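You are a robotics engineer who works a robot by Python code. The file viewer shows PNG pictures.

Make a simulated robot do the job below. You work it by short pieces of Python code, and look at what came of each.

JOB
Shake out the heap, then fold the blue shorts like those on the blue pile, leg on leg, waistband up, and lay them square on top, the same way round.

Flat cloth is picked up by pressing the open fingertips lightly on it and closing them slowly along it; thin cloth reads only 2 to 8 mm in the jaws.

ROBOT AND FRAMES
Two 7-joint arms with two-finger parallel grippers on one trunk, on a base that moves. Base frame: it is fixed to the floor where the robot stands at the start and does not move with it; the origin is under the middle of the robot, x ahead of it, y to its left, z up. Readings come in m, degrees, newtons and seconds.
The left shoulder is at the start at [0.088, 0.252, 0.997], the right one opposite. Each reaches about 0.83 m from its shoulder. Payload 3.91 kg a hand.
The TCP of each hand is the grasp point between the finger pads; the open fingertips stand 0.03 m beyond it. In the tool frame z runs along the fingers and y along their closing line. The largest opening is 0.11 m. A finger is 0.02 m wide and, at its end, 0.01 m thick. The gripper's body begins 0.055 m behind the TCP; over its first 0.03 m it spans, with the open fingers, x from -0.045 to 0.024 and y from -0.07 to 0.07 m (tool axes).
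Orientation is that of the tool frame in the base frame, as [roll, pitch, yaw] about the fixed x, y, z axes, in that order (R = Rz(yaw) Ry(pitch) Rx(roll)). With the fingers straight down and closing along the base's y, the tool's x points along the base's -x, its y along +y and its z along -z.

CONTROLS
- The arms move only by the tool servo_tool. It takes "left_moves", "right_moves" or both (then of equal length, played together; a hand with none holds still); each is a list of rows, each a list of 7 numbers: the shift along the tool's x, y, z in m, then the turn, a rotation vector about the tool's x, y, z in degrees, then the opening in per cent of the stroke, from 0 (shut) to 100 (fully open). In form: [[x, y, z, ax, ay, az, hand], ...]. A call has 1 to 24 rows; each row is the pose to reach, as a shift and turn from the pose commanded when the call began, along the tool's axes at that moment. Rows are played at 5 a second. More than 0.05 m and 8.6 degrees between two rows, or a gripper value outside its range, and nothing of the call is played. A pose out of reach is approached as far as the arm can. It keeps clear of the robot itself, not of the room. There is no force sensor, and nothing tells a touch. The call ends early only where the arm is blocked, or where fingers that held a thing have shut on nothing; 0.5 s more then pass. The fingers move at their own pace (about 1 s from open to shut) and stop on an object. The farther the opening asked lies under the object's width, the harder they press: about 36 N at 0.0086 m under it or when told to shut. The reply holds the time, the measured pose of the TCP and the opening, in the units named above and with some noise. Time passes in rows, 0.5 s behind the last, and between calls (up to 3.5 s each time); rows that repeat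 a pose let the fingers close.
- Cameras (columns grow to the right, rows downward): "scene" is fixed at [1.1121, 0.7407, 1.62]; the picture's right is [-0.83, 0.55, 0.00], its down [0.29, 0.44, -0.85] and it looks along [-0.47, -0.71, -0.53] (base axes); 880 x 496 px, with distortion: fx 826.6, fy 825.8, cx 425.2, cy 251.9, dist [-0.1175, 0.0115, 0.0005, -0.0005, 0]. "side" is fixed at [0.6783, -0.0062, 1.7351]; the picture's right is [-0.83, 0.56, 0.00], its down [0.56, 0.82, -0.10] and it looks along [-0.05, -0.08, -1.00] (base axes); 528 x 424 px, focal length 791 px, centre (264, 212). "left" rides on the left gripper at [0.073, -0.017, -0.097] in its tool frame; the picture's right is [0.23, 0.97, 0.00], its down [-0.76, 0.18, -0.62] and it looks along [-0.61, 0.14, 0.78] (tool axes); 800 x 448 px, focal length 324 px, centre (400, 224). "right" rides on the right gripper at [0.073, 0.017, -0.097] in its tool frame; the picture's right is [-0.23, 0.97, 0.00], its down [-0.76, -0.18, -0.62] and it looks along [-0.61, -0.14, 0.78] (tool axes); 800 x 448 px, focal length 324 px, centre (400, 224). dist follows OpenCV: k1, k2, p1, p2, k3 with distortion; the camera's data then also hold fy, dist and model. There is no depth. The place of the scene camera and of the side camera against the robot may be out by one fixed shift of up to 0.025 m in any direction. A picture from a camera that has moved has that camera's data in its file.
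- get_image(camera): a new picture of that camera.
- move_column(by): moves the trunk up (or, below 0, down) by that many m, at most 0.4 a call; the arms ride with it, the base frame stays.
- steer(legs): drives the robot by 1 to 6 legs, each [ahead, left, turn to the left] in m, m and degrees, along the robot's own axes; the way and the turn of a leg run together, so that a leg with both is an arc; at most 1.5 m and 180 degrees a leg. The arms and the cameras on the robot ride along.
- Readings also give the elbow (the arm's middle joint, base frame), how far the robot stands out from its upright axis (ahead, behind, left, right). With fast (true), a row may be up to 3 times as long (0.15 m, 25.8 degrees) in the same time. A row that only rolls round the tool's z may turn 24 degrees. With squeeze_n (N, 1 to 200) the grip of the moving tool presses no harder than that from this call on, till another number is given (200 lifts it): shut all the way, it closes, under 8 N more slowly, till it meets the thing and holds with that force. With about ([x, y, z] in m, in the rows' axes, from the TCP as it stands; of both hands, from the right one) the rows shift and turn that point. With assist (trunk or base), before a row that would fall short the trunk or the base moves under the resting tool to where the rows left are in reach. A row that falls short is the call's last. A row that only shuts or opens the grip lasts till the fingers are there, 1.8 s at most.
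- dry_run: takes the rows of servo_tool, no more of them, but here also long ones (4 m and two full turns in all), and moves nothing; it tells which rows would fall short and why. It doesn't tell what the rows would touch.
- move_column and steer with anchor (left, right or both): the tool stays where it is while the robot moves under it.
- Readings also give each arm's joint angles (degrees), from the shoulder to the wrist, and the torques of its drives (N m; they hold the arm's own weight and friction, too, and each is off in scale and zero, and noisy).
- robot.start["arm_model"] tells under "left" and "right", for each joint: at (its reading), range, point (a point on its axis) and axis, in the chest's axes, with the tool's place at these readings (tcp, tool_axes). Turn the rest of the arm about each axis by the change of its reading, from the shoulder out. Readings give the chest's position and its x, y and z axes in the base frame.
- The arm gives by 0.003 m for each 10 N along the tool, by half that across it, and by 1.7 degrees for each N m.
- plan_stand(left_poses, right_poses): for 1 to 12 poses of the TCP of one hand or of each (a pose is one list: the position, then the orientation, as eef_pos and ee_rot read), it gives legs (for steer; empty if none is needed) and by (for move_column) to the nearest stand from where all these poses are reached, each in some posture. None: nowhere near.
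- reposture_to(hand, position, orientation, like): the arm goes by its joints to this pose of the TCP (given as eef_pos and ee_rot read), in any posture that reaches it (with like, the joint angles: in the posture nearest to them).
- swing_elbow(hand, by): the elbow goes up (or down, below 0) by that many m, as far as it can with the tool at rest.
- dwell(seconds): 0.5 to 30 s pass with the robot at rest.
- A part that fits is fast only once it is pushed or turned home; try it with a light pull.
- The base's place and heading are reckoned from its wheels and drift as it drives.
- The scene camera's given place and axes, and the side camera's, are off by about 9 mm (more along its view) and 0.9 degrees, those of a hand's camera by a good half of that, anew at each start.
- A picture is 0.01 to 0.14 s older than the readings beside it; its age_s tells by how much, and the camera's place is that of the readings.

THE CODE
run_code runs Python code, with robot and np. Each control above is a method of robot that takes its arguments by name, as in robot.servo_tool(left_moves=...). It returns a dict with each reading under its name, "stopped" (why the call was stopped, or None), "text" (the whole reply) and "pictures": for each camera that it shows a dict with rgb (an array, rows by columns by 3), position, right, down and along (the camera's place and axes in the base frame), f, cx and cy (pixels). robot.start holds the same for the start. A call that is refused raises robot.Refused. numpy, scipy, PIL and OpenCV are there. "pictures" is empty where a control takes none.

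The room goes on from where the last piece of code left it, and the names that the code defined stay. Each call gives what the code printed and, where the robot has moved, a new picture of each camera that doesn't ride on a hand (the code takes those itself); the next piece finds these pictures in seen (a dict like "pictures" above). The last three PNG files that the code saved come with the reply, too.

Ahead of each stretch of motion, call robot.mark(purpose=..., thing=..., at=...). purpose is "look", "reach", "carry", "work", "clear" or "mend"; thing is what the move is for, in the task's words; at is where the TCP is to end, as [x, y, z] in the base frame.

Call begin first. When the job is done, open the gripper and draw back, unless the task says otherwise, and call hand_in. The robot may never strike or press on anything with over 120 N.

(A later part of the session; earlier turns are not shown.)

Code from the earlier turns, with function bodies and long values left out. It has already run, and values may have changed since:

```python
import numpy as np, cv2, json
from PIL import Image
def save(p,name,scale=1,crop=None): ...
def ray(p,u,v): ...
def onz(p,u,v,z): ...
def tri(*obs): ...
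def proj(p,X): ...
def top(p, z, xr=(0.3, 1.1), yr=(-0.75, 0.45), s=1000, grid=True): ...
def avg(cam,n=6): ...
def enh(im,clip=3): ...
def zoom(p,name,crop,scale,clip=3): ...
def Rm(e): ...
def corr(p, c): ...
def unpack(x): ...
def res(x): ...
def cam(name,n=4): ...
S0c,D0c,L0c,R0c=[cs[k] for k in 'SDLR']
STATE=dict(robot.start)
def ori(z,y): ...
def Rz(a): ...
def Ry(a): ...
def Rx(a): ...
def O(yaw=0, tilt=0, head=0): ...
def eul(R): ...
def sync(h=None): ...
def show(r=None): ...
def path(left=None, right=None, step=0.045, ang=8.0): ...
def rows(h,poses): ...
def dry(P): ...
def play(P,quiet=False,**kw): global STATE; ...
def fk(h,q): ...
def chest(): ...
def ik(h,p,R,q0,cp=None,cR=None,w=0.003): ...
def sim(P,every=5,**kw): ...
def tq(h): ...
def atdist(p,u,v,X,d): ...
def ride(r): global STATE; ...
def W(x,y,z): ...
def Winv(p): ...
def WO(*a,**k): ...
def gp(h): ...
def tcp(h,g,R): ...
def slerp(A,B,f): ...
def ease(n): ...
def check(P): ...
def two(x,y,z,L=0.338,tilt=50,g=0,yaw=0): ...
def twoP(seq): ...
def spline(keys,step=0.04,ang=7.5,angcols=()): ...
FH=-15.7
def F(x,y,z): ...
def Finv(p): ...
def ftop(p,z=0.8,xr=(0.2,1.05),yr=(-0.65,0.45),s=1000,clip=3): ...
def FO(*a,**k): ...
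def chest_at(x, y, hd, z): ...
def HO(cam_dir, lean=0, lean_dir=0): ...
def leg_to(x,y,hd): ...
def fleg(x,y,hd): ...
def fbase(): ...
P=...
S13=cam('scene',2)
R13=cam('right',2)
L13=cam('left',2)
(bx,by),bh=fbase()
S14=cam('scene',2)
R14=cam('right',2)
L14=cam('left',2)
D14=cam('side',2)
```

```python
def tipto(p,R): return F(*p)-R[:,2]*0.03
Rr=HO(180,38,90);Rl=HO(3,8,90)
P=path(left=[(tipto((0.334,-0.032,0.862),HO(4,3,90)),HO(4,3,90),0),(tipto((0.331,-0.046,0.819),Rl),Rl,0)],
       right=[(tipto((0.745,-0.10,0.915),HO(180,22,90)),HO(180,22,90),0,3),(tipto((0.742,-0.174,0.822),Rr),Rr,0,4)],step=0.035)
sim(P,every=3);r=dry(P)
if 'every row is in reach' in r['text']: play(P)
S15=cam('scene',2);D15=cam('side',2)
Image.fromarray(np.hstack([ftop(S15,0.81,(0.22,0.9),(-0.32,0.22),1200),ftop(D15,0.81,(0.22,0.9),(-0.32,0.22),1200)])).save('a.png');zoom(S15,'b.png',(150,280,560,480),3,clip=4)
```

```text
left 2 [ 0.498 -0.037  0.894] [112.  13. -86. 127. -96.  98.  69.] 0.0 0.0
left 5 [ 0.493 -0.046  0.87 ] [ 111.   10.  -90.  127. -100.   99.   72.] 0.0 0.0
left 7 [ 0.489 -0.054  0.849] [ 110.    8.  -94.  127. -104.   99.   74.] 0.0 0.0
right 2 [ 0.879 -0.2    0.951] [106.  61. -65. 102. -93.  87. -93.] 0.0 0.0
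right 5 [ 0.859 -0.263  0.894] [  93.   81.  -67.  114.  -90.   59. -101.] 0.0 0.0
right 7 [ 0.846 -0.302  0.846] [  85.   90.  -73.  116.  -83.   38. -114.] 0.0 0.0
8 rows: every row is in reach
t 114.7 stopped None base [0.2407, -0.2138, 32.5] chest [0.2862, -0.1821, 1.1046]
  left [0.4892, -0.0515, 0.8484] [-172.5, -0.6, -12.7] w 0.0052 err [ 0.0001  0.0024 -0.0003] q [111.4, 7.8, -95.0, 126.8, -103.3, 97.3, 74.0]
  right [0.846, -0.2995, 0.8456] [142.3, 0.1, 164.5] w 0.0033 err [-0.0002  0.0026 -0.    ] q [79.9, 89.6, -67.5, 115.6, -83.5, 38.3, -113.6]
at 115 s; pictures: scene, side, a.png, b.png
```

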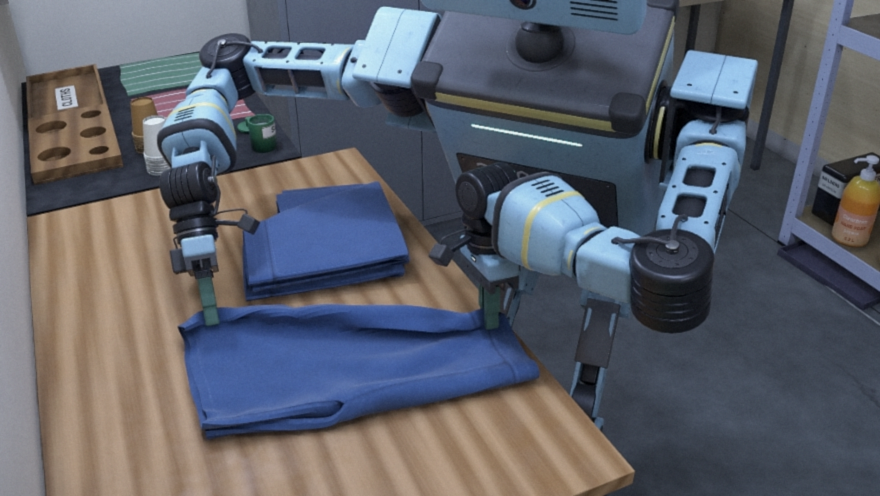

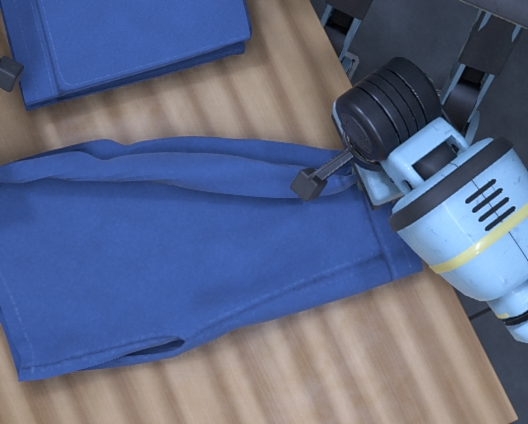

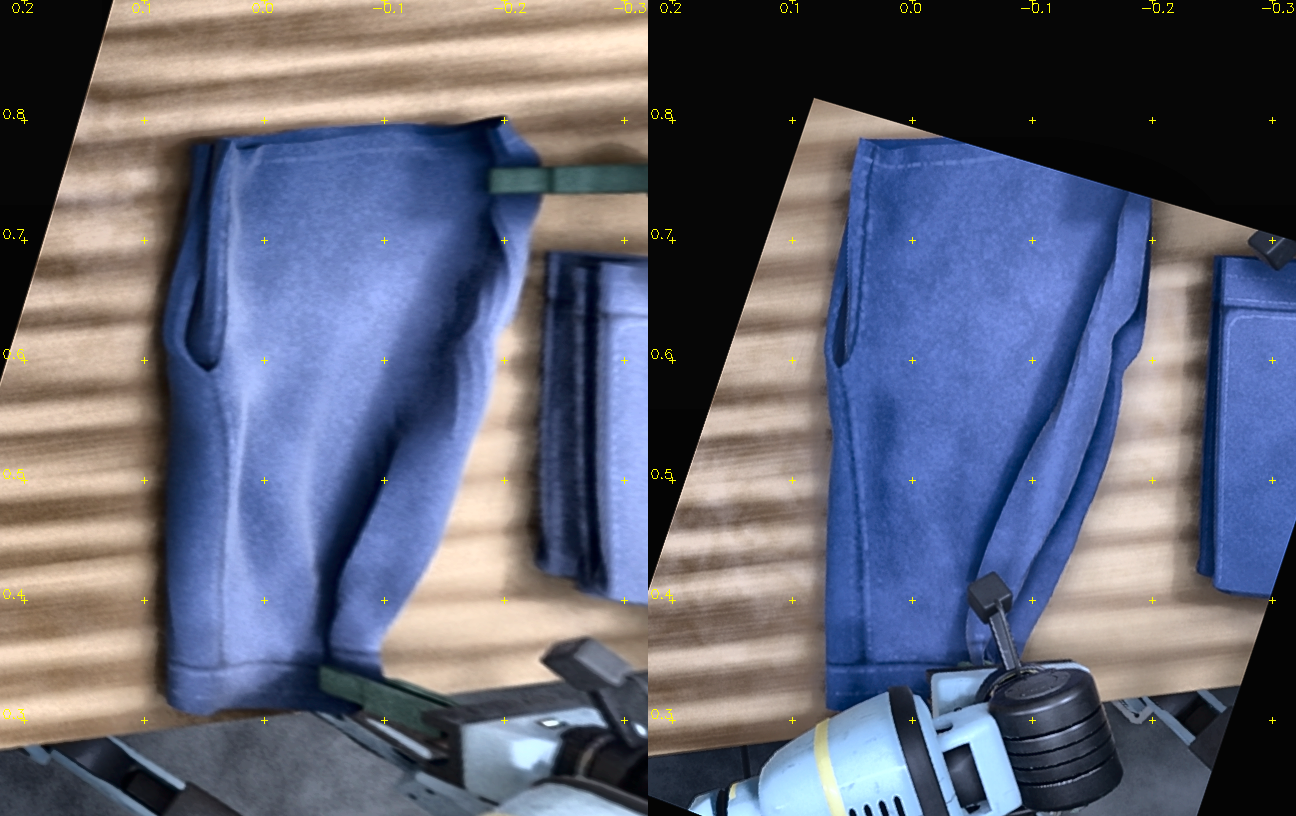

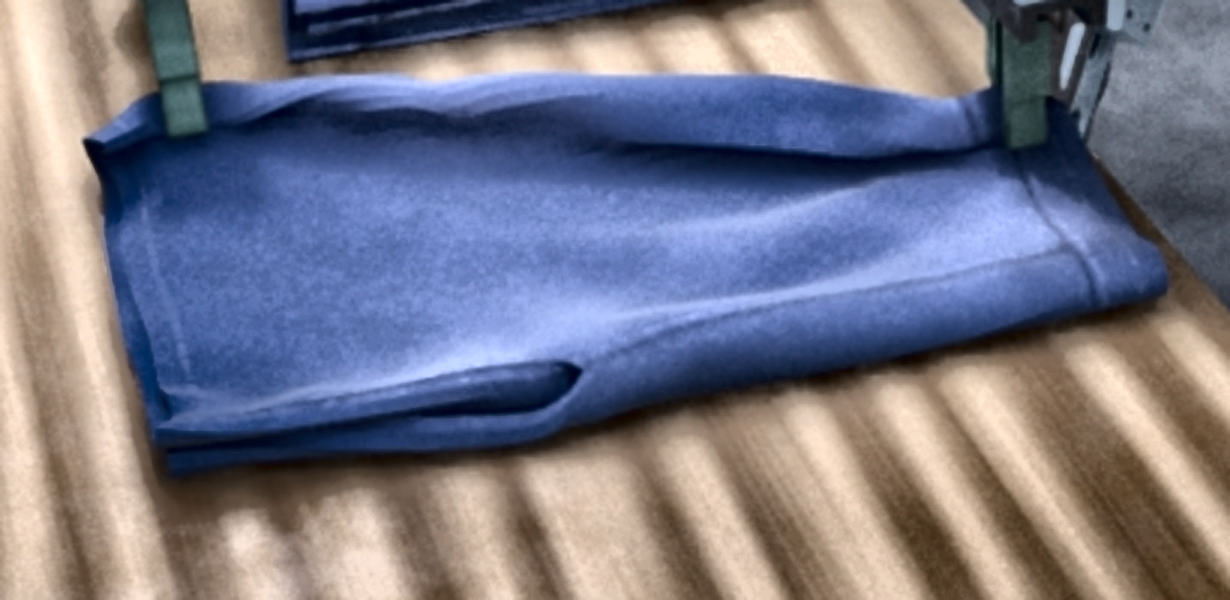

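```python
P=path(left=[(tipto((0.331,-0.064,0.823),Rl),Rl,30,3),(tipto((0.335,-0.088,0.832),HO(3,3,90)),HO(3,3,90),34,2),(F(0.35,-0.07,0.91),HO(0),45,2),(F(0.34,0.10,0.97),HO(-30),55,3)],
       right=[(tipto((0.742,-0.190,0.834),Rr),Rr,30,3),(tipto((0.742,-0.215,0.85),Rr),Rr,34,2),(F(0.73,-0.235,0.93),HO(180,25,90),45,2),(F(0.62,-0.16,0.99),HO(150,8,90),55,3)],step=0.04)
sim(P,every=3);r=dry(P)
robot.mark(purpose='clear',thing='blue shorts',at=F(0.62,-0.16,0.99).tolist())
if 'every row is in reach' in r['text']: play(P)
S15=cam('scene',2);D15=cam('side',2);R15=cam('right',2);L15=cam('left',2)
Image.fromarray(np.hstack([ftop(S15,0.81,(0.22,0.9),(-0.32,0.22),1200),ftop(D15,0.81,(0.22,0.9),(-0.32,0.22),1200)])).save('a.png');zoom(S15,'b.png',(150,280,560,480),3,clip=4);save(enh(R15['rgb']),'c.png',1.4)
```

```text
left 2 [ 0.484 -0.071  0.853] [ 111.    4.  -95.  126. -102.   99.   77.] 0.0 0.0
left 5 [ 0.492 -0.085  0.886] [112.   4. -88. 125. -96.  97.  73.] 0.0 0.0
left 8 [ 0.517 -0.012  0.934] [115.  17. -80. 124. -89. 100.  47.] 0.0 0.0
left 11 [0.538 0.088 0.97 ] [118.  30. -75. 118. -86. 103.  11.] 0.0 0.0
right 2 [ 0.842 -0.317  0.858] [  80.   93.  -68.  117.  -79.   38. -117.] 0.0 0.0
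right 5 [ 0.829 -0.341  0.902] [  83.   98.  -62.  120.  -78.   50. -113.] 0.0 0.0
right 8 [ 0.789 -0.299  0.954] [ 91.  86. -52. 128. -87.  80. -79.] 0.0 0.0
right 11 [ 0.738 -0.238  0.99 ] [103.  66. -54. 129. -85. 103. -40.] 0.0 0.0
12 rows: every row is in reach
t 117.7 stopped None base [0.2407, -0.2139, 32.5] chest [0.2861, -0.183, 1.1051]
  left [0.5385, 0.0907, 0.9699] [180.0, -0.1, -46.0] w 0.0613 err [ 0.0001  0.0024 -0.0001] q [120.8, 30.8, -79.0, 118.0, -84.0, 99.6, 9.5]
  right [0.7378, -0.236, 0.9898] [172.9, -3.8, 134.5] w 0.0587 err [ 0.0002  0.0018 -0.0002] q [102.6, 65.3, -52.8, 129.1, -85.2, 103.5, -39.9]
at 118 s; pictures: scene, side, a.png, b.png, c.png
```

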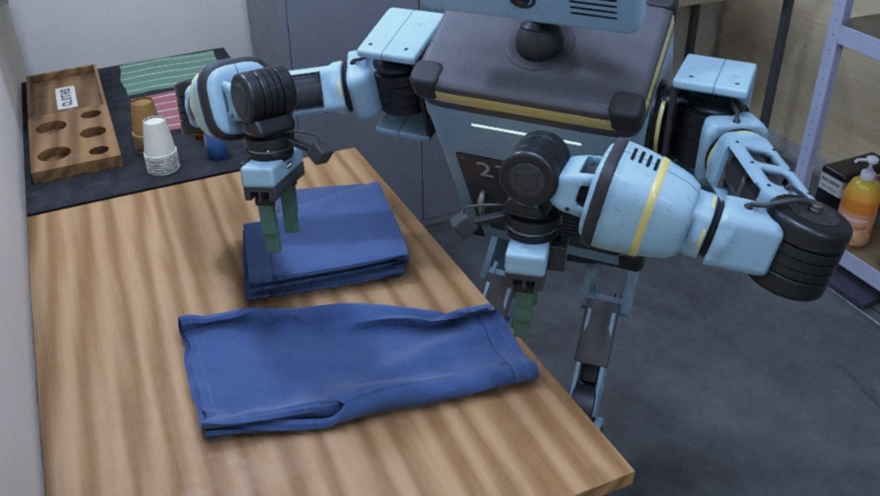

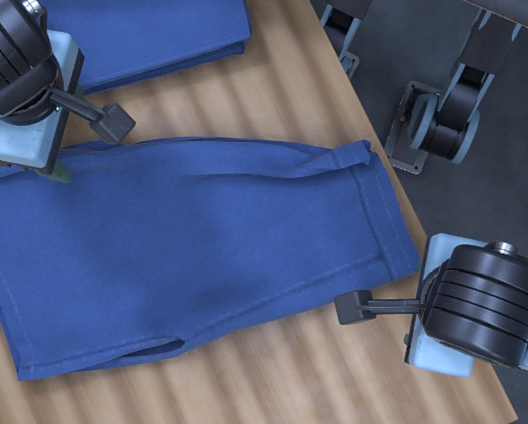

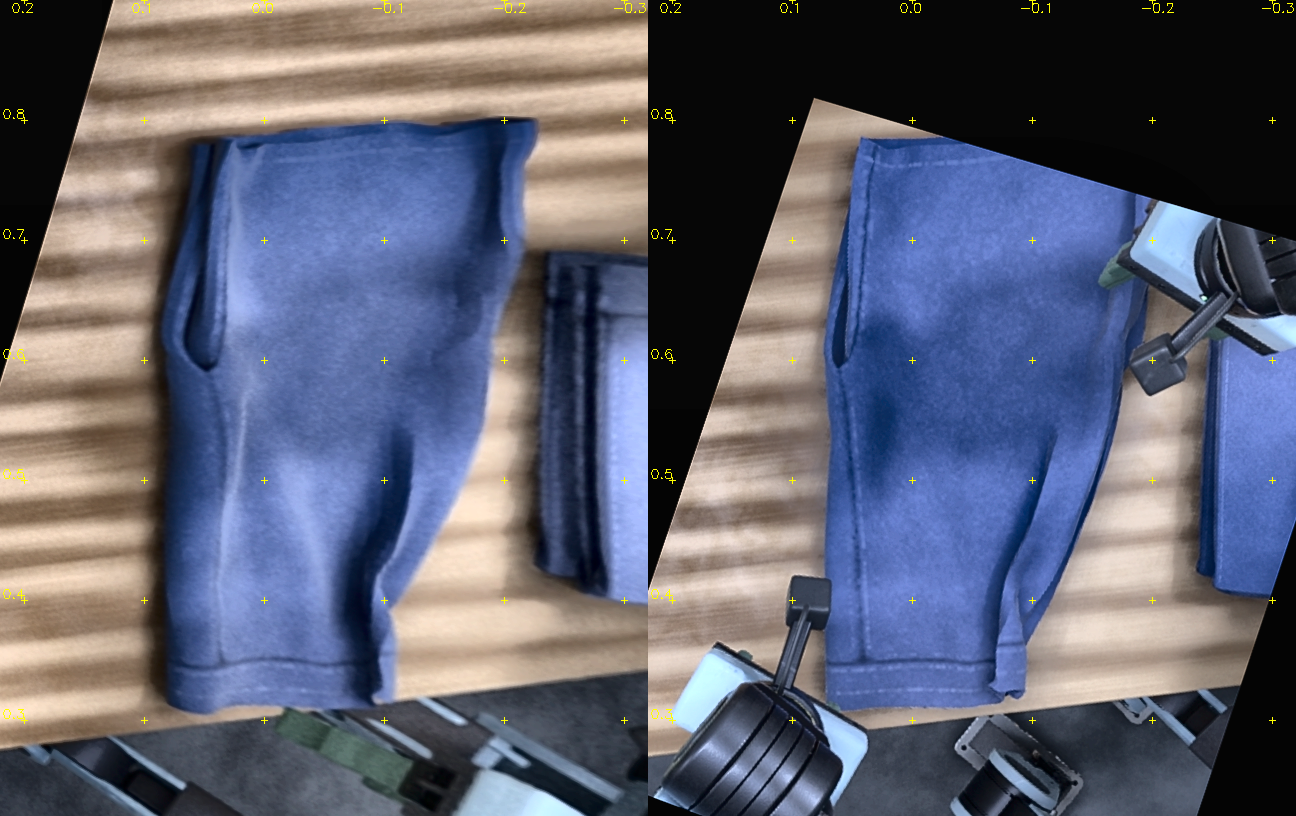

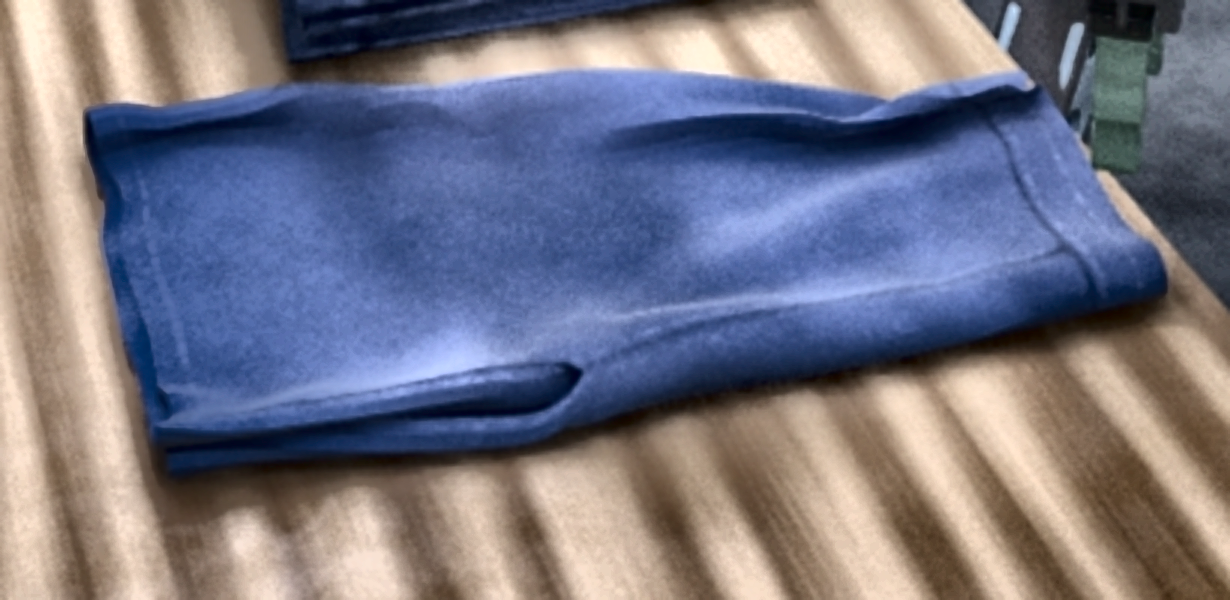

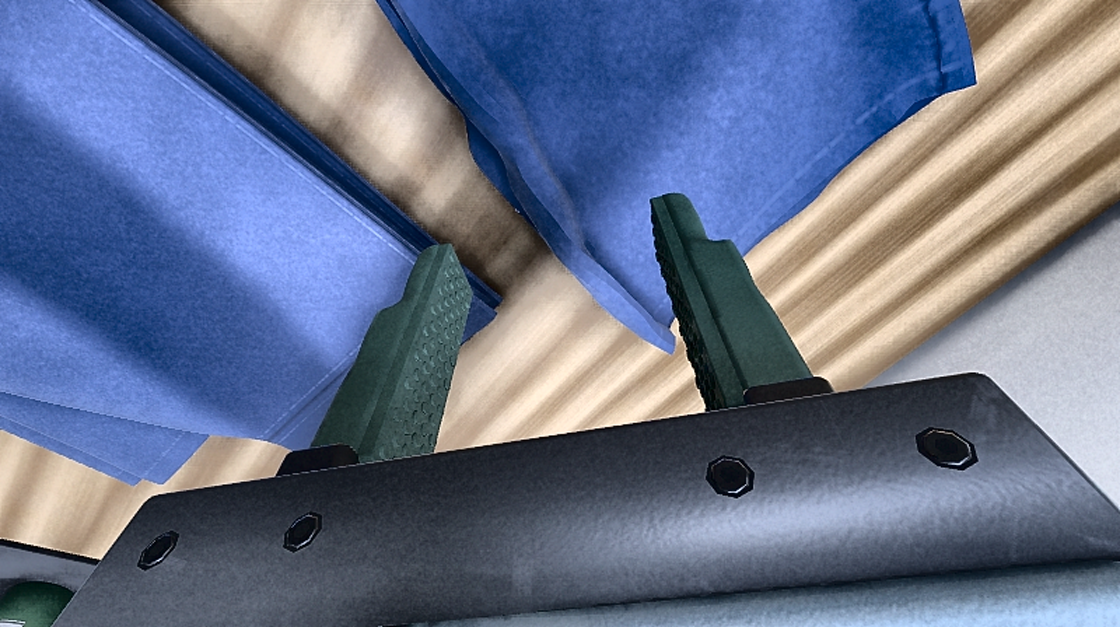

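```python
def CO(h,tilt,psi=26,yaw=0):
    return Rz(FH+yaw)@O(90 if h=='left' else -90,tilt)@Ry(psi)
def edge_x(y): return 0.260+(0.269-y)*0.1192
for (x,y,z) in [(-0.15,-0.01,1.1),(-0.18,-0.01,1.1),(-0.15,-0.01,1.05)]:
    print((x,y,z));cp,cR=chest_at(x,y,0,z)
    q={'left':np.array([105,50,-100,120,-140,70,0.]),'right':np.array([105,50,-100,120,-140,70,0.])}
    for name,px,pz,t,ys in [('stroke',0.38,0.803,35,(0.048,-0.066)),('clamp',0.275,0.805,65,(0.048,-0.066)),('lift',0.2,1.05,45,(0.048,-0.066)),('apex',0.36,1.04,10,(0.048,-0.066)),('end',0.485,0.825,-22,(0.048,-0.066)),('clamp2',0.285,0.81,65,(0.035,-0.135))]:
        for h,yy in zip(('left','right'),ys):
            R=CO(h,t);q[h],e,a=ik(h,tipto((px,yy,pz),R),R,q[h],cp,cR);print('  ',name,h,q[h].round(),round(e,3),round(a,1))
zoom(cam('side',3),'a.png',(270,120,440,310),5,clip=4);save(enh(L15['rgb']),'b.png',1.5)
```

```text
(-0.15, -0.01, 1.1)
   stroke left [ 104.   41.  -96.  118. -140.   51.   -5.] 0.0 0.0
   stroke right [ 104.   40.  -96.  118. -140.   51.   -5.] 0.0 0.0
   clamp left [   1.  -21.  -12.  138. -162.   56. -122.] 0.002 1.1
   clamp right [   1.  -21.  -12.  138. -162.   56. -122.] 0.002 1.3
   lift left [ 111.   21.  -47.  142. -106.  113.    4.] 0.036 9.7
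   lift right [ 111.   20.  -47.  142. -106.  113.    5.] 0.036 9.5
   apex left [103.  22. -42. 104. -98. 106. -21.] 0.0 0.0
   apex right [103.  22. -42. 103. -98. 106. -21.] 0.0 0.0
   end left [ 108.   -5.  -49.   11. -103.   99.  -70.] 0.006 1.6
   end right [ 108.   -5.  -48.   11. -103.   99.  -70.] 0.006 1.6
   clamp2 left [   3.  -21.  -12.  136. -162.   56. -121.] 0.004 2.7
   clamp2 right [   9.   11.  -12.  140. -162.   52.  -89.] 0.0 0.0
(-0.18, -0.01, 1.1)
   stroke left [ 105.   39.  -96.  111. -136.   48.  -10.] 0.0 0.0
   stroke right [ 105.   39.  -96.  111. -136.   48.  -10.] 0.0 0.0
   clamp left [   7.  -21.   -9.  134. -162.   57. -120.] 0.002 1.4
   clamp right [   7.  -21.  -10.  134. -162.   57. -120.] 0.002 1.6
   lift left [ 103.   22.  -43.  142. -114.  113.   -4.] 0.025 6.4
   lift right [ 103.   21.  -44.  142. -114.  113.   -4.] 0.024 6.3
   apex left [ 102.   18.  -38.   97. -103.  108.  -27.] 0.0 0.0
   apex right [ 102.   18.  -39.   96. -103.  108.  -27.] 0.0 0.0
   end left [ 108.   -5.  -44.   11. -108.   96.  -70.] 0.021 5.8
   end right [ 108.   -5.  -43.   11. -109.   96.  -70.] 0.021 5.8
   clamp2 left [   9.  -21.  -10.  132. -162.   57. -120.] 0.004 2.9
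   clamp2 right [  16.   14.  -14.  136. -162.   52.  -85.] 0.0 0.0
(-0.15, -0.01, 1.05)
   stroke left [ 111.   42.  -91.  123. -134.   57.   -7.] 0.0 0.0
   stroke right [ 111.   42.  -91.  123. -134.   57.   -6.] 0.0 0.0
   clamp left [   7.  -21.  -13.  142. -162.   60. -120.] 0.018 4.5
   clamp right [   7.  -21.  -13.  142. -162.   60. -120.] 0.017 4.6
   lift left [124.  21. -43. 142. -97. 113.  10.] 0.023 6.3
   lift right [124.  21. -43. 142. -98. 113.  10.] 0.023 6.2
   apex left [114.  22. -42. 101. -93. 108. -18.] 0.0 0.0
   apex right [114.  21. -42. 101. -93. 108. -17.] 0.0 0.0
   end left [112.   0. -51.  25. -97. 105. -60.] 0.0 0.0
   end right [112.   0. -51.  24. -97. 105. -60.] 0.0 0.0
   clamp2 left [   9.  -21.  -14.  142. -162.   62. -119.] 0.012 5.8
   clamp2 right [  20.   21.  -16.  142. -162.   51.  -77.] 0.029 4.0
at 118 s; pictures: a.png, b.png
```

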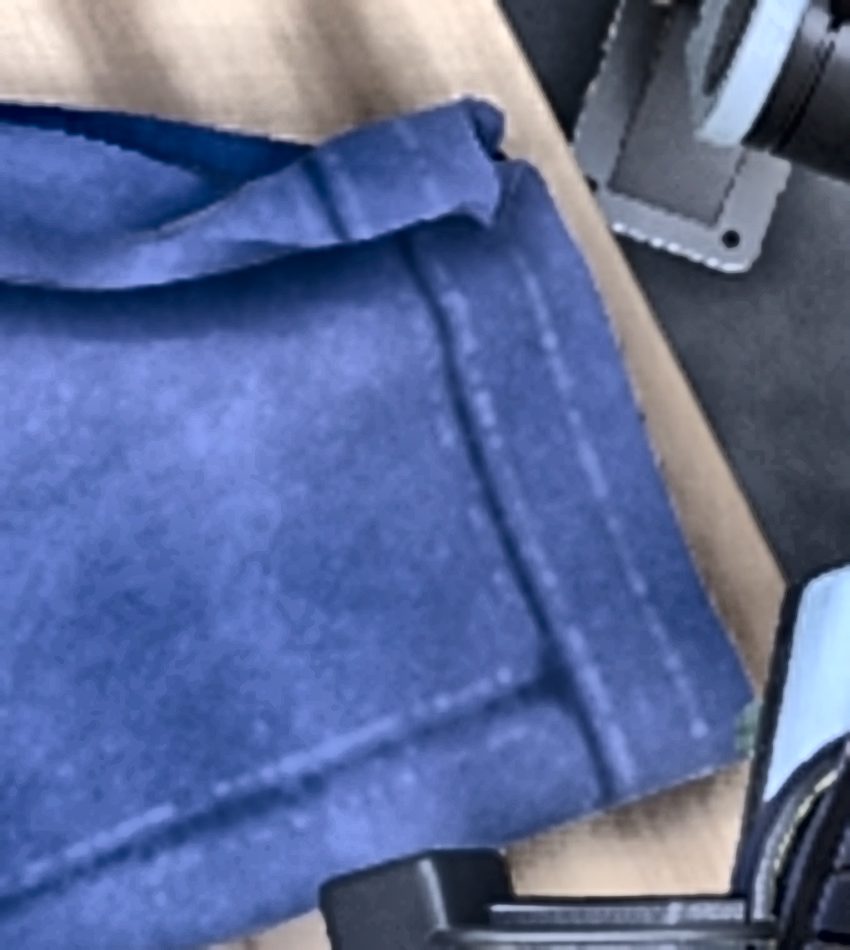

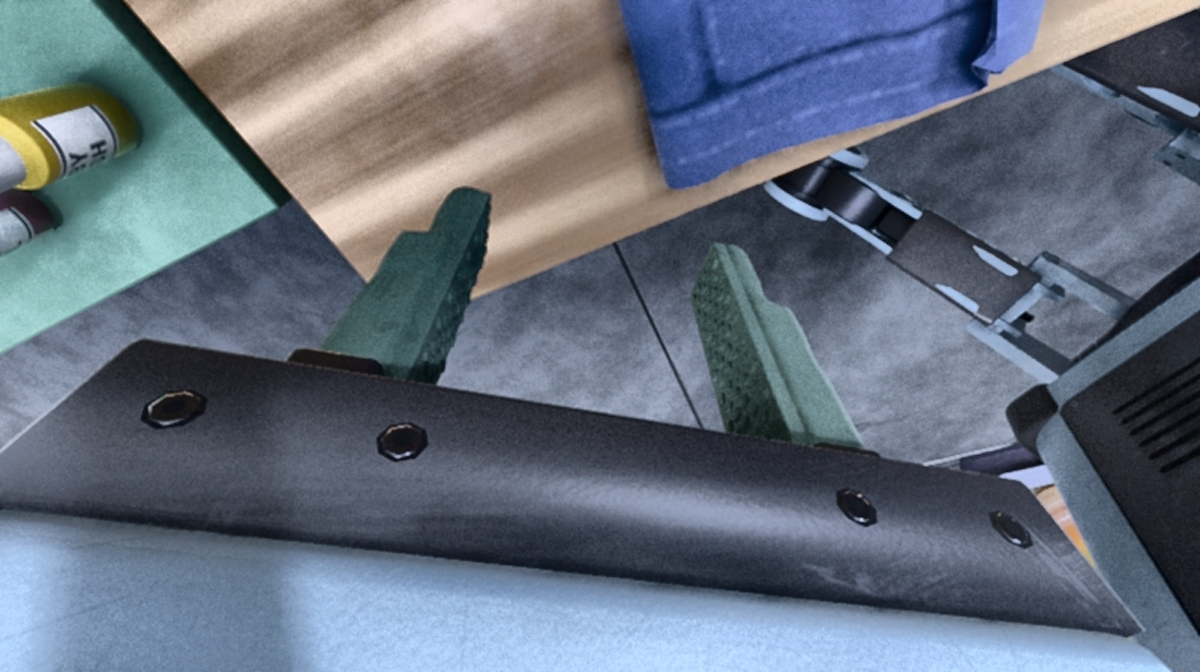

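```python
def follow(h,keys,q,cp,cR,n=6,psi=26):
    out=[];prev=keys[0]
    for k in keys:
        worst=0
        for f in np.linspace(0,1,n+1)[1:]:
            v=np.array(prev)*(1-f)+np.array(k)*f;R=CO(h,v[3],psi)
            q,e,a=ik(h,tipto(v[:3],R),R,q,cp,cR,w=0.02);worst=max(worst,e+a/300)
        out.append((q.round().astype(int).tolist(),round(worst,3)));prev=k
    return out
for psi in(26,36):
  for z in(1.0,1.1):
    for x in(-0.18,-0.25):
        cp,cR=chest_at(x,-0.01,0,z)
        o=follow('left',[(0.38,0.048,0.803,35),(0.275,0.048,0.805,55),(0.275,0.048,0.805,65),(0.24,0.048,1.1,40),(0.33,0.048,1.05,10)],np.array([115,45,-90,110,-120,60,-20.]),cp,cR,psi=psi)
        print(psi,z,x);[print('    ',a) for a in o]
```

```text
26 1.0 -0.18
     ([118, 41, -85, 121, -124, 61, -13], np.float64(0.0))
     ([109, 42, -89, 142, -160, 74, 2], np.float64(0.037))
     ([67, 35, -48, 142, -162, 72, -38], np.float64(0.063))
     ([133, 21, -36, 126, -96, 113, -4], np.float64(0.064))
     ([126, 18, -39, 96, -89, 113, -15], np.float64(0.0))
26 1.0 -0.25
     ([120, 37, -85, 105, -118, 55, -24], np.float64(0.0))
     ([109, 44, -86, 136, -159, 66, -2], np.float64(0.0))
     ([65, 32, -42, 136, -162, 70, -44], np.float64(0.025))
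     ([126, 18, -34, 116, -107, 113, -18], np.float64(0.001))
     ([127, 14, -38, 79, -98, 113, -30], np.float64(0.0))
26 1.1 -0.18
     ([101, 39, -92, 111, -136, 50, -13], np.float64(0.001))
     ([28, 16, -26, 134, -162, 66, -70], np.float64(0.029))
     ([7, -21, -9, 134, -162, 57, -120], np.float64(0.024))
     ([104, 21, -36, 137, -112, 113, -9], np.float64(0.037))
     ([101, 18, -36, 103, -101, 112, -21], np.float64(0.0))
26 1.1 -0.25
     ([104, 34, -92, 95, -125, 43, -24], np.float64(0.001))
     ([58, 35, -52, 123, -162, 59, -37], np.float64(0.018))
     ([21, -21, -5, 123, -162, 59, -118], np.float64(0.018))
     ([97, 16, -31, 125, -123, 113, -26], np.float64(0.021))
     ([102, 11, -32, 85, -112, 113, -36], np.float64(0.0))
36 1.0 -0.18
     ([115, 46, -84, 119, -119, 48, -21], np.float64(0.0))
     ([101, 52, -83, 142, -160, 53, -6], np.float64(0.029))
     ([51, 35, -38, 142, -162, 56, -50], np.float64(0.033))
     ([122, 18, -25, 128, -99, 113, -9], np.float64(0.059))
     ([117, 16, -28, 99, -92, 113, -17], np.float64(0.0))
36 1.0 -0.25
     ([116, 40, -83, 103, -109, 45, -35], np.float64(0.001))
     ([101, 50, -78, 134, -155, 51, -12], np.float64(0.0))
     ([70, 42, -51, 135, -162, 53, -36], np.float64(0.002))
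     ([124, 26, -34, 118, -101, 99, -21], np.float64(0.001))
     ([124, 18, -38, 83, -91, 104, -30], np.float64(0.0))
36 1.1 -0.18
     ([99, 43, -91, 109, -129, 36, -22], np.float64(0.001))
     ([41, 37, -44, 133, -162, 51, -46], np.float64(0.004))
     ([22, 22, -27, 132, -162, 45, -75], np.float64(0.002))
     ([92, 17, -24, 138, -114, 113, -19], np.float64(0.032))
     ([92, 14, -24, 105, -105, 113, -26], np.float64(0.0))
36 1.1 -0.25
     ([102, 37, -91, 93, -112, 32, -39], np.float64(0.002))
     ([68, 44, -66, 121, -162, 41, -26], np.float64(0.003))
     ([41, 30, -38, 121, -162, 40, -59], np.float64(0.002))
     ([92, 19, -26, 126, -117, 104, -31], np.float64(0.0))
     ([97, 13, -27, 88, -108, 108, -38], np.float64(0.0))
at 118 s; pictures: none, as the robot has not moved
```

```python
print('rack foot',Finv(onz(S15,783,245,0)).round(2),Finv(onz(S15,870,300,0)).round(2))
PSI=36
def up_pose(h,u,tilt,w,yaw=0,lower=False,psi=None):
    # pose that puts the upper (or lower) finger's inner tip at u (work frame)
    R=CO(h,tilt,PSI if psi is None else psi,yaw);s=(-1 if h=='left' else 1)*(-1 if lower else 1)
    return [F(*u)-R@np.array([0,s*w/2,0.03]),R,w/0.11*100]
robot.mark(purpose='reach',thing='waistband of the blue shorts',at=F(0.33,0.0,0.81).tolist())
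r=ride(robot.steer(legs=[fleg(-0.24,-0.01,0)]));print(fbase())
print(Finv(STATE['left_eef_pos']),Finv(STATE['right_eef_pos']))
YL,YR=0.046,-0.058
P=path(left=[up_pose('left',(0.335,YL+0.03,0.895),28,0.11)],right=[up_pose('right',(0.335,YR-0.03,0.895),28,0.11)])
sim(P);r=dry(P)
```

```text
rack foot [-1.25 -1.12  0.  ] [-1.32 -0.73  0.  ]
t 121.9 stopped None base [-0.053, 0.1334, -16.9] chest [0.0013, 0.1198, 1.1052]
  left [0.3728, 0.107, 0.9697] [180.0, 0.0, -95.2] w 0.0613 err [0. 0. 0.] q [120.8, 30.7, -79.0, 118.1, -84.1, 99.6, 9.6]
  right [0.2558, -0.2574, 0.9894] [172.9, -3.9, 85.2] w 0.0587 err [0. 0. 0.] q [102.5, 65.4, -52.8, 129.1, -85.2, 103.4, -40.0]
(array([-0.242, -0.017]), -1.2)
[0.17553239 0.07323127 0.9697    ] [ 0.16150426 -0.30923385  0.9894    ]
left 4 [0.445 0.102 0.913] [ 106.   48.  -78.  123. -109.   67.  -16.] 0.0 0.0
left 6 [0.474 0.1   0.891] [  99.   52.  -78.  120. -112.   49.  -29.] 0.0 0.0
right 4 [ 0.373 -0.139  0.919] [  89.   49.  -57.  123. -107.   74.  -35.] 0.0 0.0
right 6 [ 0.42  -0.092  0.891] [  84.   41.  -58.  117. -117.   62.  -35.] 0.0 0.0
7 rows: every row is in reach
at 122 s; pictures: scene, side
```

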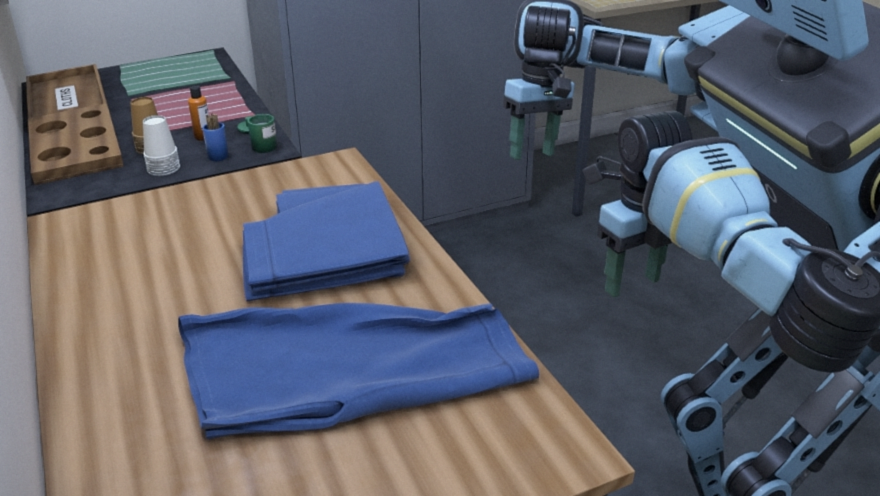

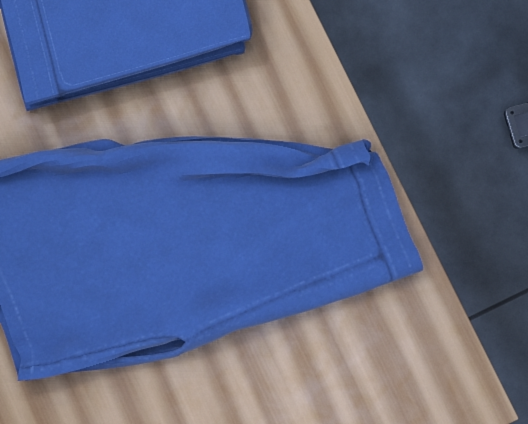

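```python
La=cam('left',2);Ra_=cam('right',2)
play(P)
L16=cam('left',3);R16=cam('right',3);S16=cam('scene',3);D16=cam('side',3)
Image.fromarray(np.vstack([enh(La['rgb']),enh(Ra_['rgb'])])).save('a.png')
Image.fromarray(cv2.resize(np.vstack([enh(L16['rgb']),enh(R16['rgb'])]),None,fx=1.3,fy=1.3)).save('b.png')
Image.fromarray(np.hstack([ftop(p,0.805,(0.2,0.5),(-0.18,0.18),1200) for p in(L16,R16,D15)])).save('c.png')
```

```text
t 123.8 stopped None base [-0.0532, 0.1336, -16.9] chest [0.0009, 0.1203, 1.1052]
  left [0.4737, 0.1001, 0.8907] [-146.4, -31.3, -124.9] w 0.11 err [-0.0004  0.0004  0.0001] q [97.3, 52.0, -75.5, 119.8, -112.7, 49.7, -29.7]
  right [0.4197, -0.091, 0.8908] [146.6, -31.3, 93.2] w 0.11 err [-0.0005  0.0011  0.0002] q [83.7, 41.2, -58.3, 117.1, -117.1, 62.4, -34.9]
at 124 s; pictures: scene, side, a.png, b.png, c.png
```

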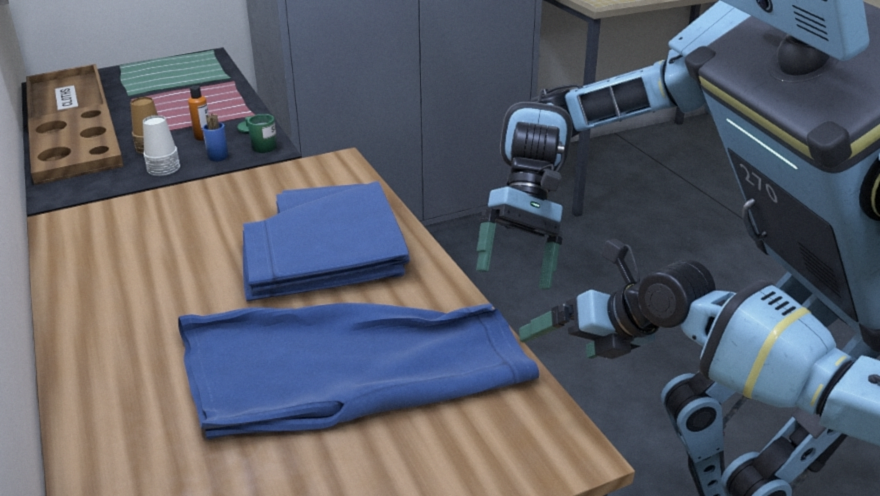

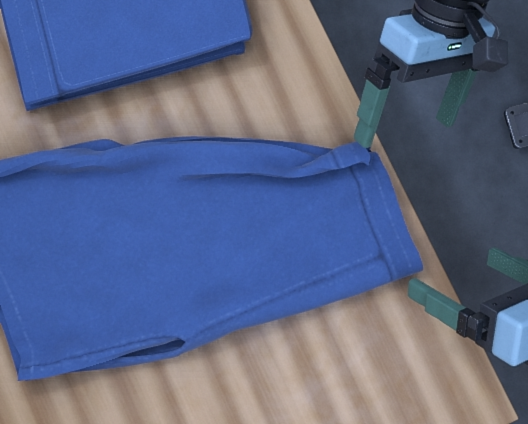

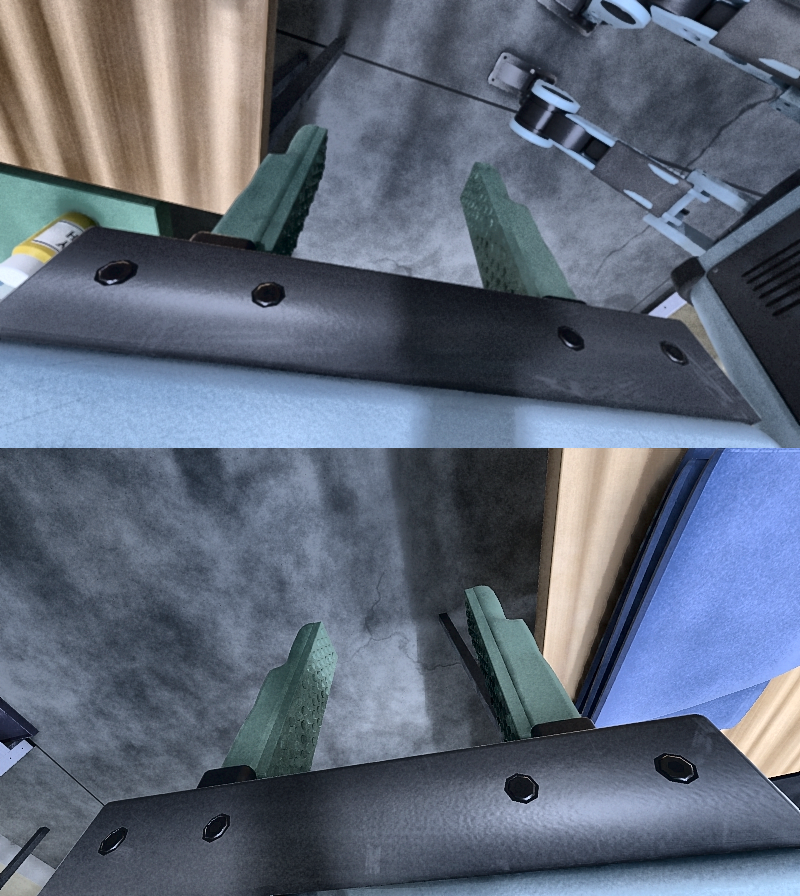

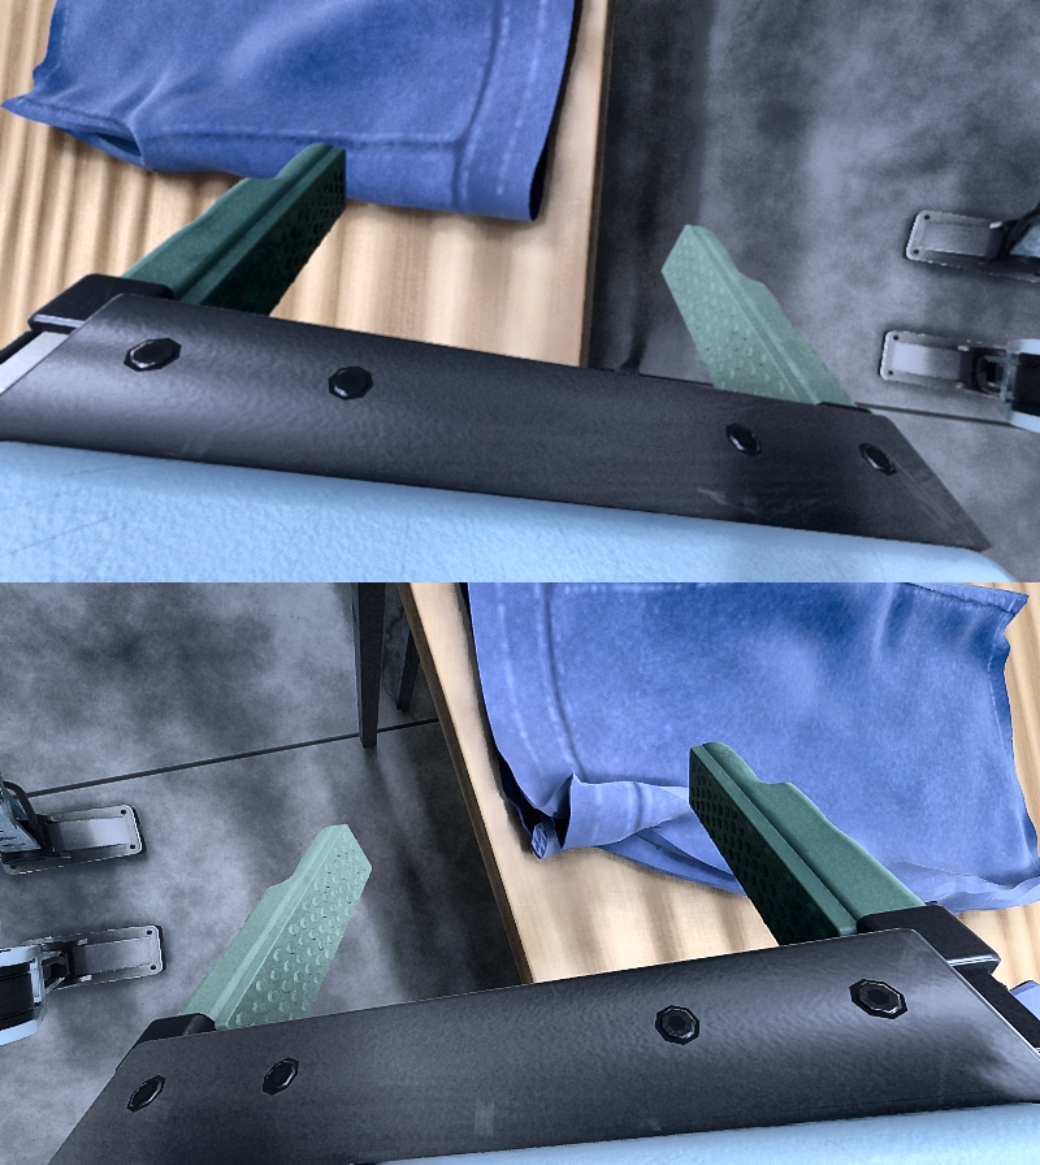

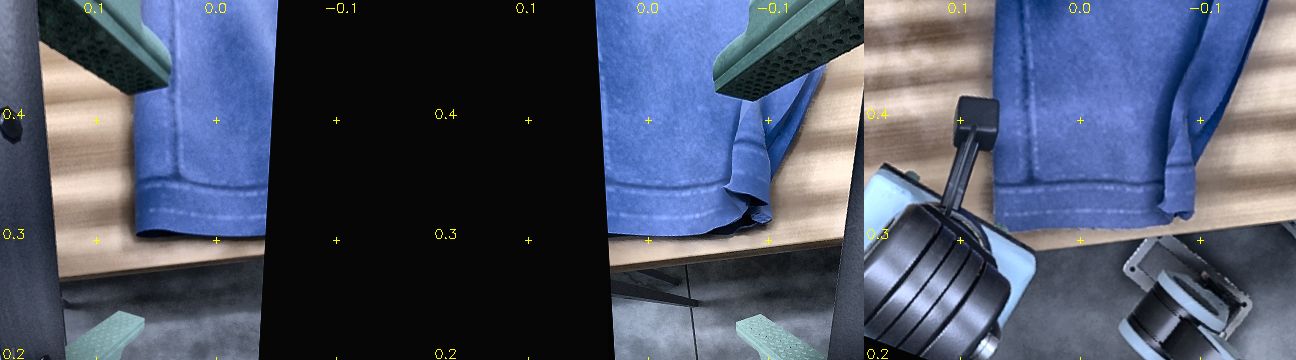

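```python
YL,YR=0.036,-0.046
def both(x,z,tilt,w,yl=None,yr=None,n=1,g=None,dxr=0,**k):
    a=up_pose('left',(x,YL if yl is None else yl,z),tilt,w,**k);b=up_pose('right',(x+dxr,YR if yr is None else yr,z),tilt,w,**k)
    if g is not None: a[2]=b[2]=g
    return a+[n],b+[n]
def seq(*items,**k): return path(left=[i[0] for i in items],right=[i[1] for i in items],**k)
P=seq(both(0.362,0.835,22,0.11,n=2),both(0.375,0.8035,22,0.11,n=2));r=dry(P)
if 'every row is in reach' in r['text']:
    play(P)
```

```text
4 rows: every row is in reach
t 125.1 stopped None base [-0.0532, 0.1337, -16.9] chest [0.0003, 0.1207, 1.1056]
  left [0.5012, 0.0501, 0.8082] [-152.4, -33.2, -121.7] w 0.11 err [-0.0005 -0.0003  0.0028] q [93.4, 40.0, -80.1, 101.9, -110.9, 44.6, -35.9]
  right [0.4686, -0.0611, 0.8068] [153.0, -32.9, 90.0] w 0.11 err [-0.0013  0.0014  0.0014] q [81.3, 30.2, -63.1, 98.6, -117.4, 57.4, -41.9]
at 125 s; pictures: scene, side
```

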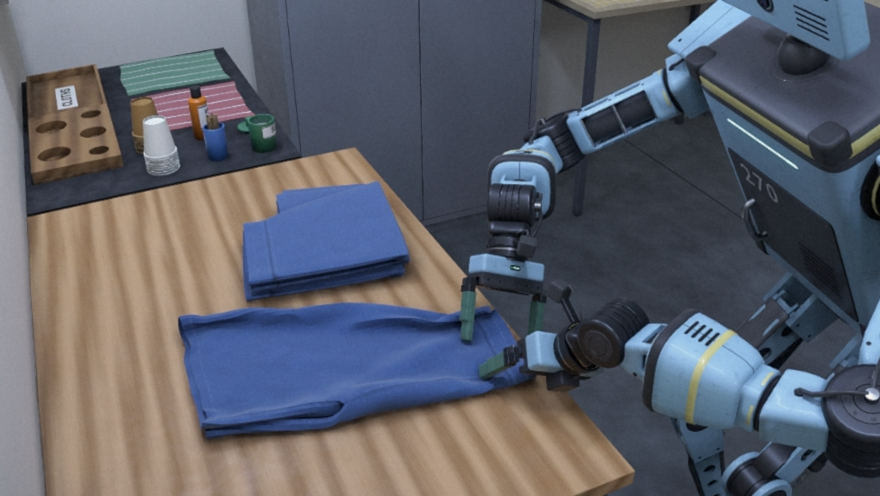

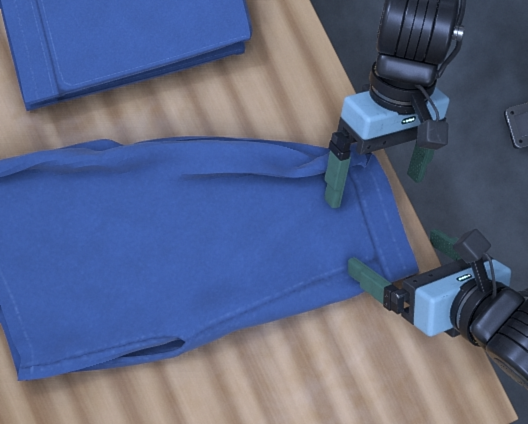

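```python
robot.mark(purpose='work',thing='blue shorts, draw the waistband over the edge',at=F(0.26,0,0.79).tolist())
P=seq(both(0.30,0.802,40,0.11,n=7));r=dry(P)
if 'every row is in reach' in r['text']:
    play(P)
L17=cam('left',3);R17=cam('right',3);D17=cam('side',3)
Image.fromarray(cv2.resize(np.vstack([enh(L17['rgb']),enh(R17['rgb'])]),None,fx=1.3,fy=1.3)).save('a.png')
Image.fromarray(ftop(D17,0.805,(0.18,0.8),(-0.28,0.18),1600)).save('b.png')
```

```text
7 rows: every row is in reach
t 127.1 stopped None base [-0.0531, 0.1337, -16.9] chest [0.0008, 0.1205, 1.1057]
  left [0.433, 0.0694, 0.7885] [-132.7, -26.4, -131.6] w 0.11 err [ 0.0013 -0.0007  0.0033] q [78.2, 46.1, -78.2, 120.9, -154.4, 42.3, -16.6]
  right [0.4004, -0.0426, 0.7875] [133.4, -26.7, 99.7] w 0.11 err [0.0004 0.0002 0.0023] q [67.5, 37.1, -64.9, 118.0, -150.0, 49.3, -30.4]
at 128 s; pictures: scene, side, a.png, b.png
```

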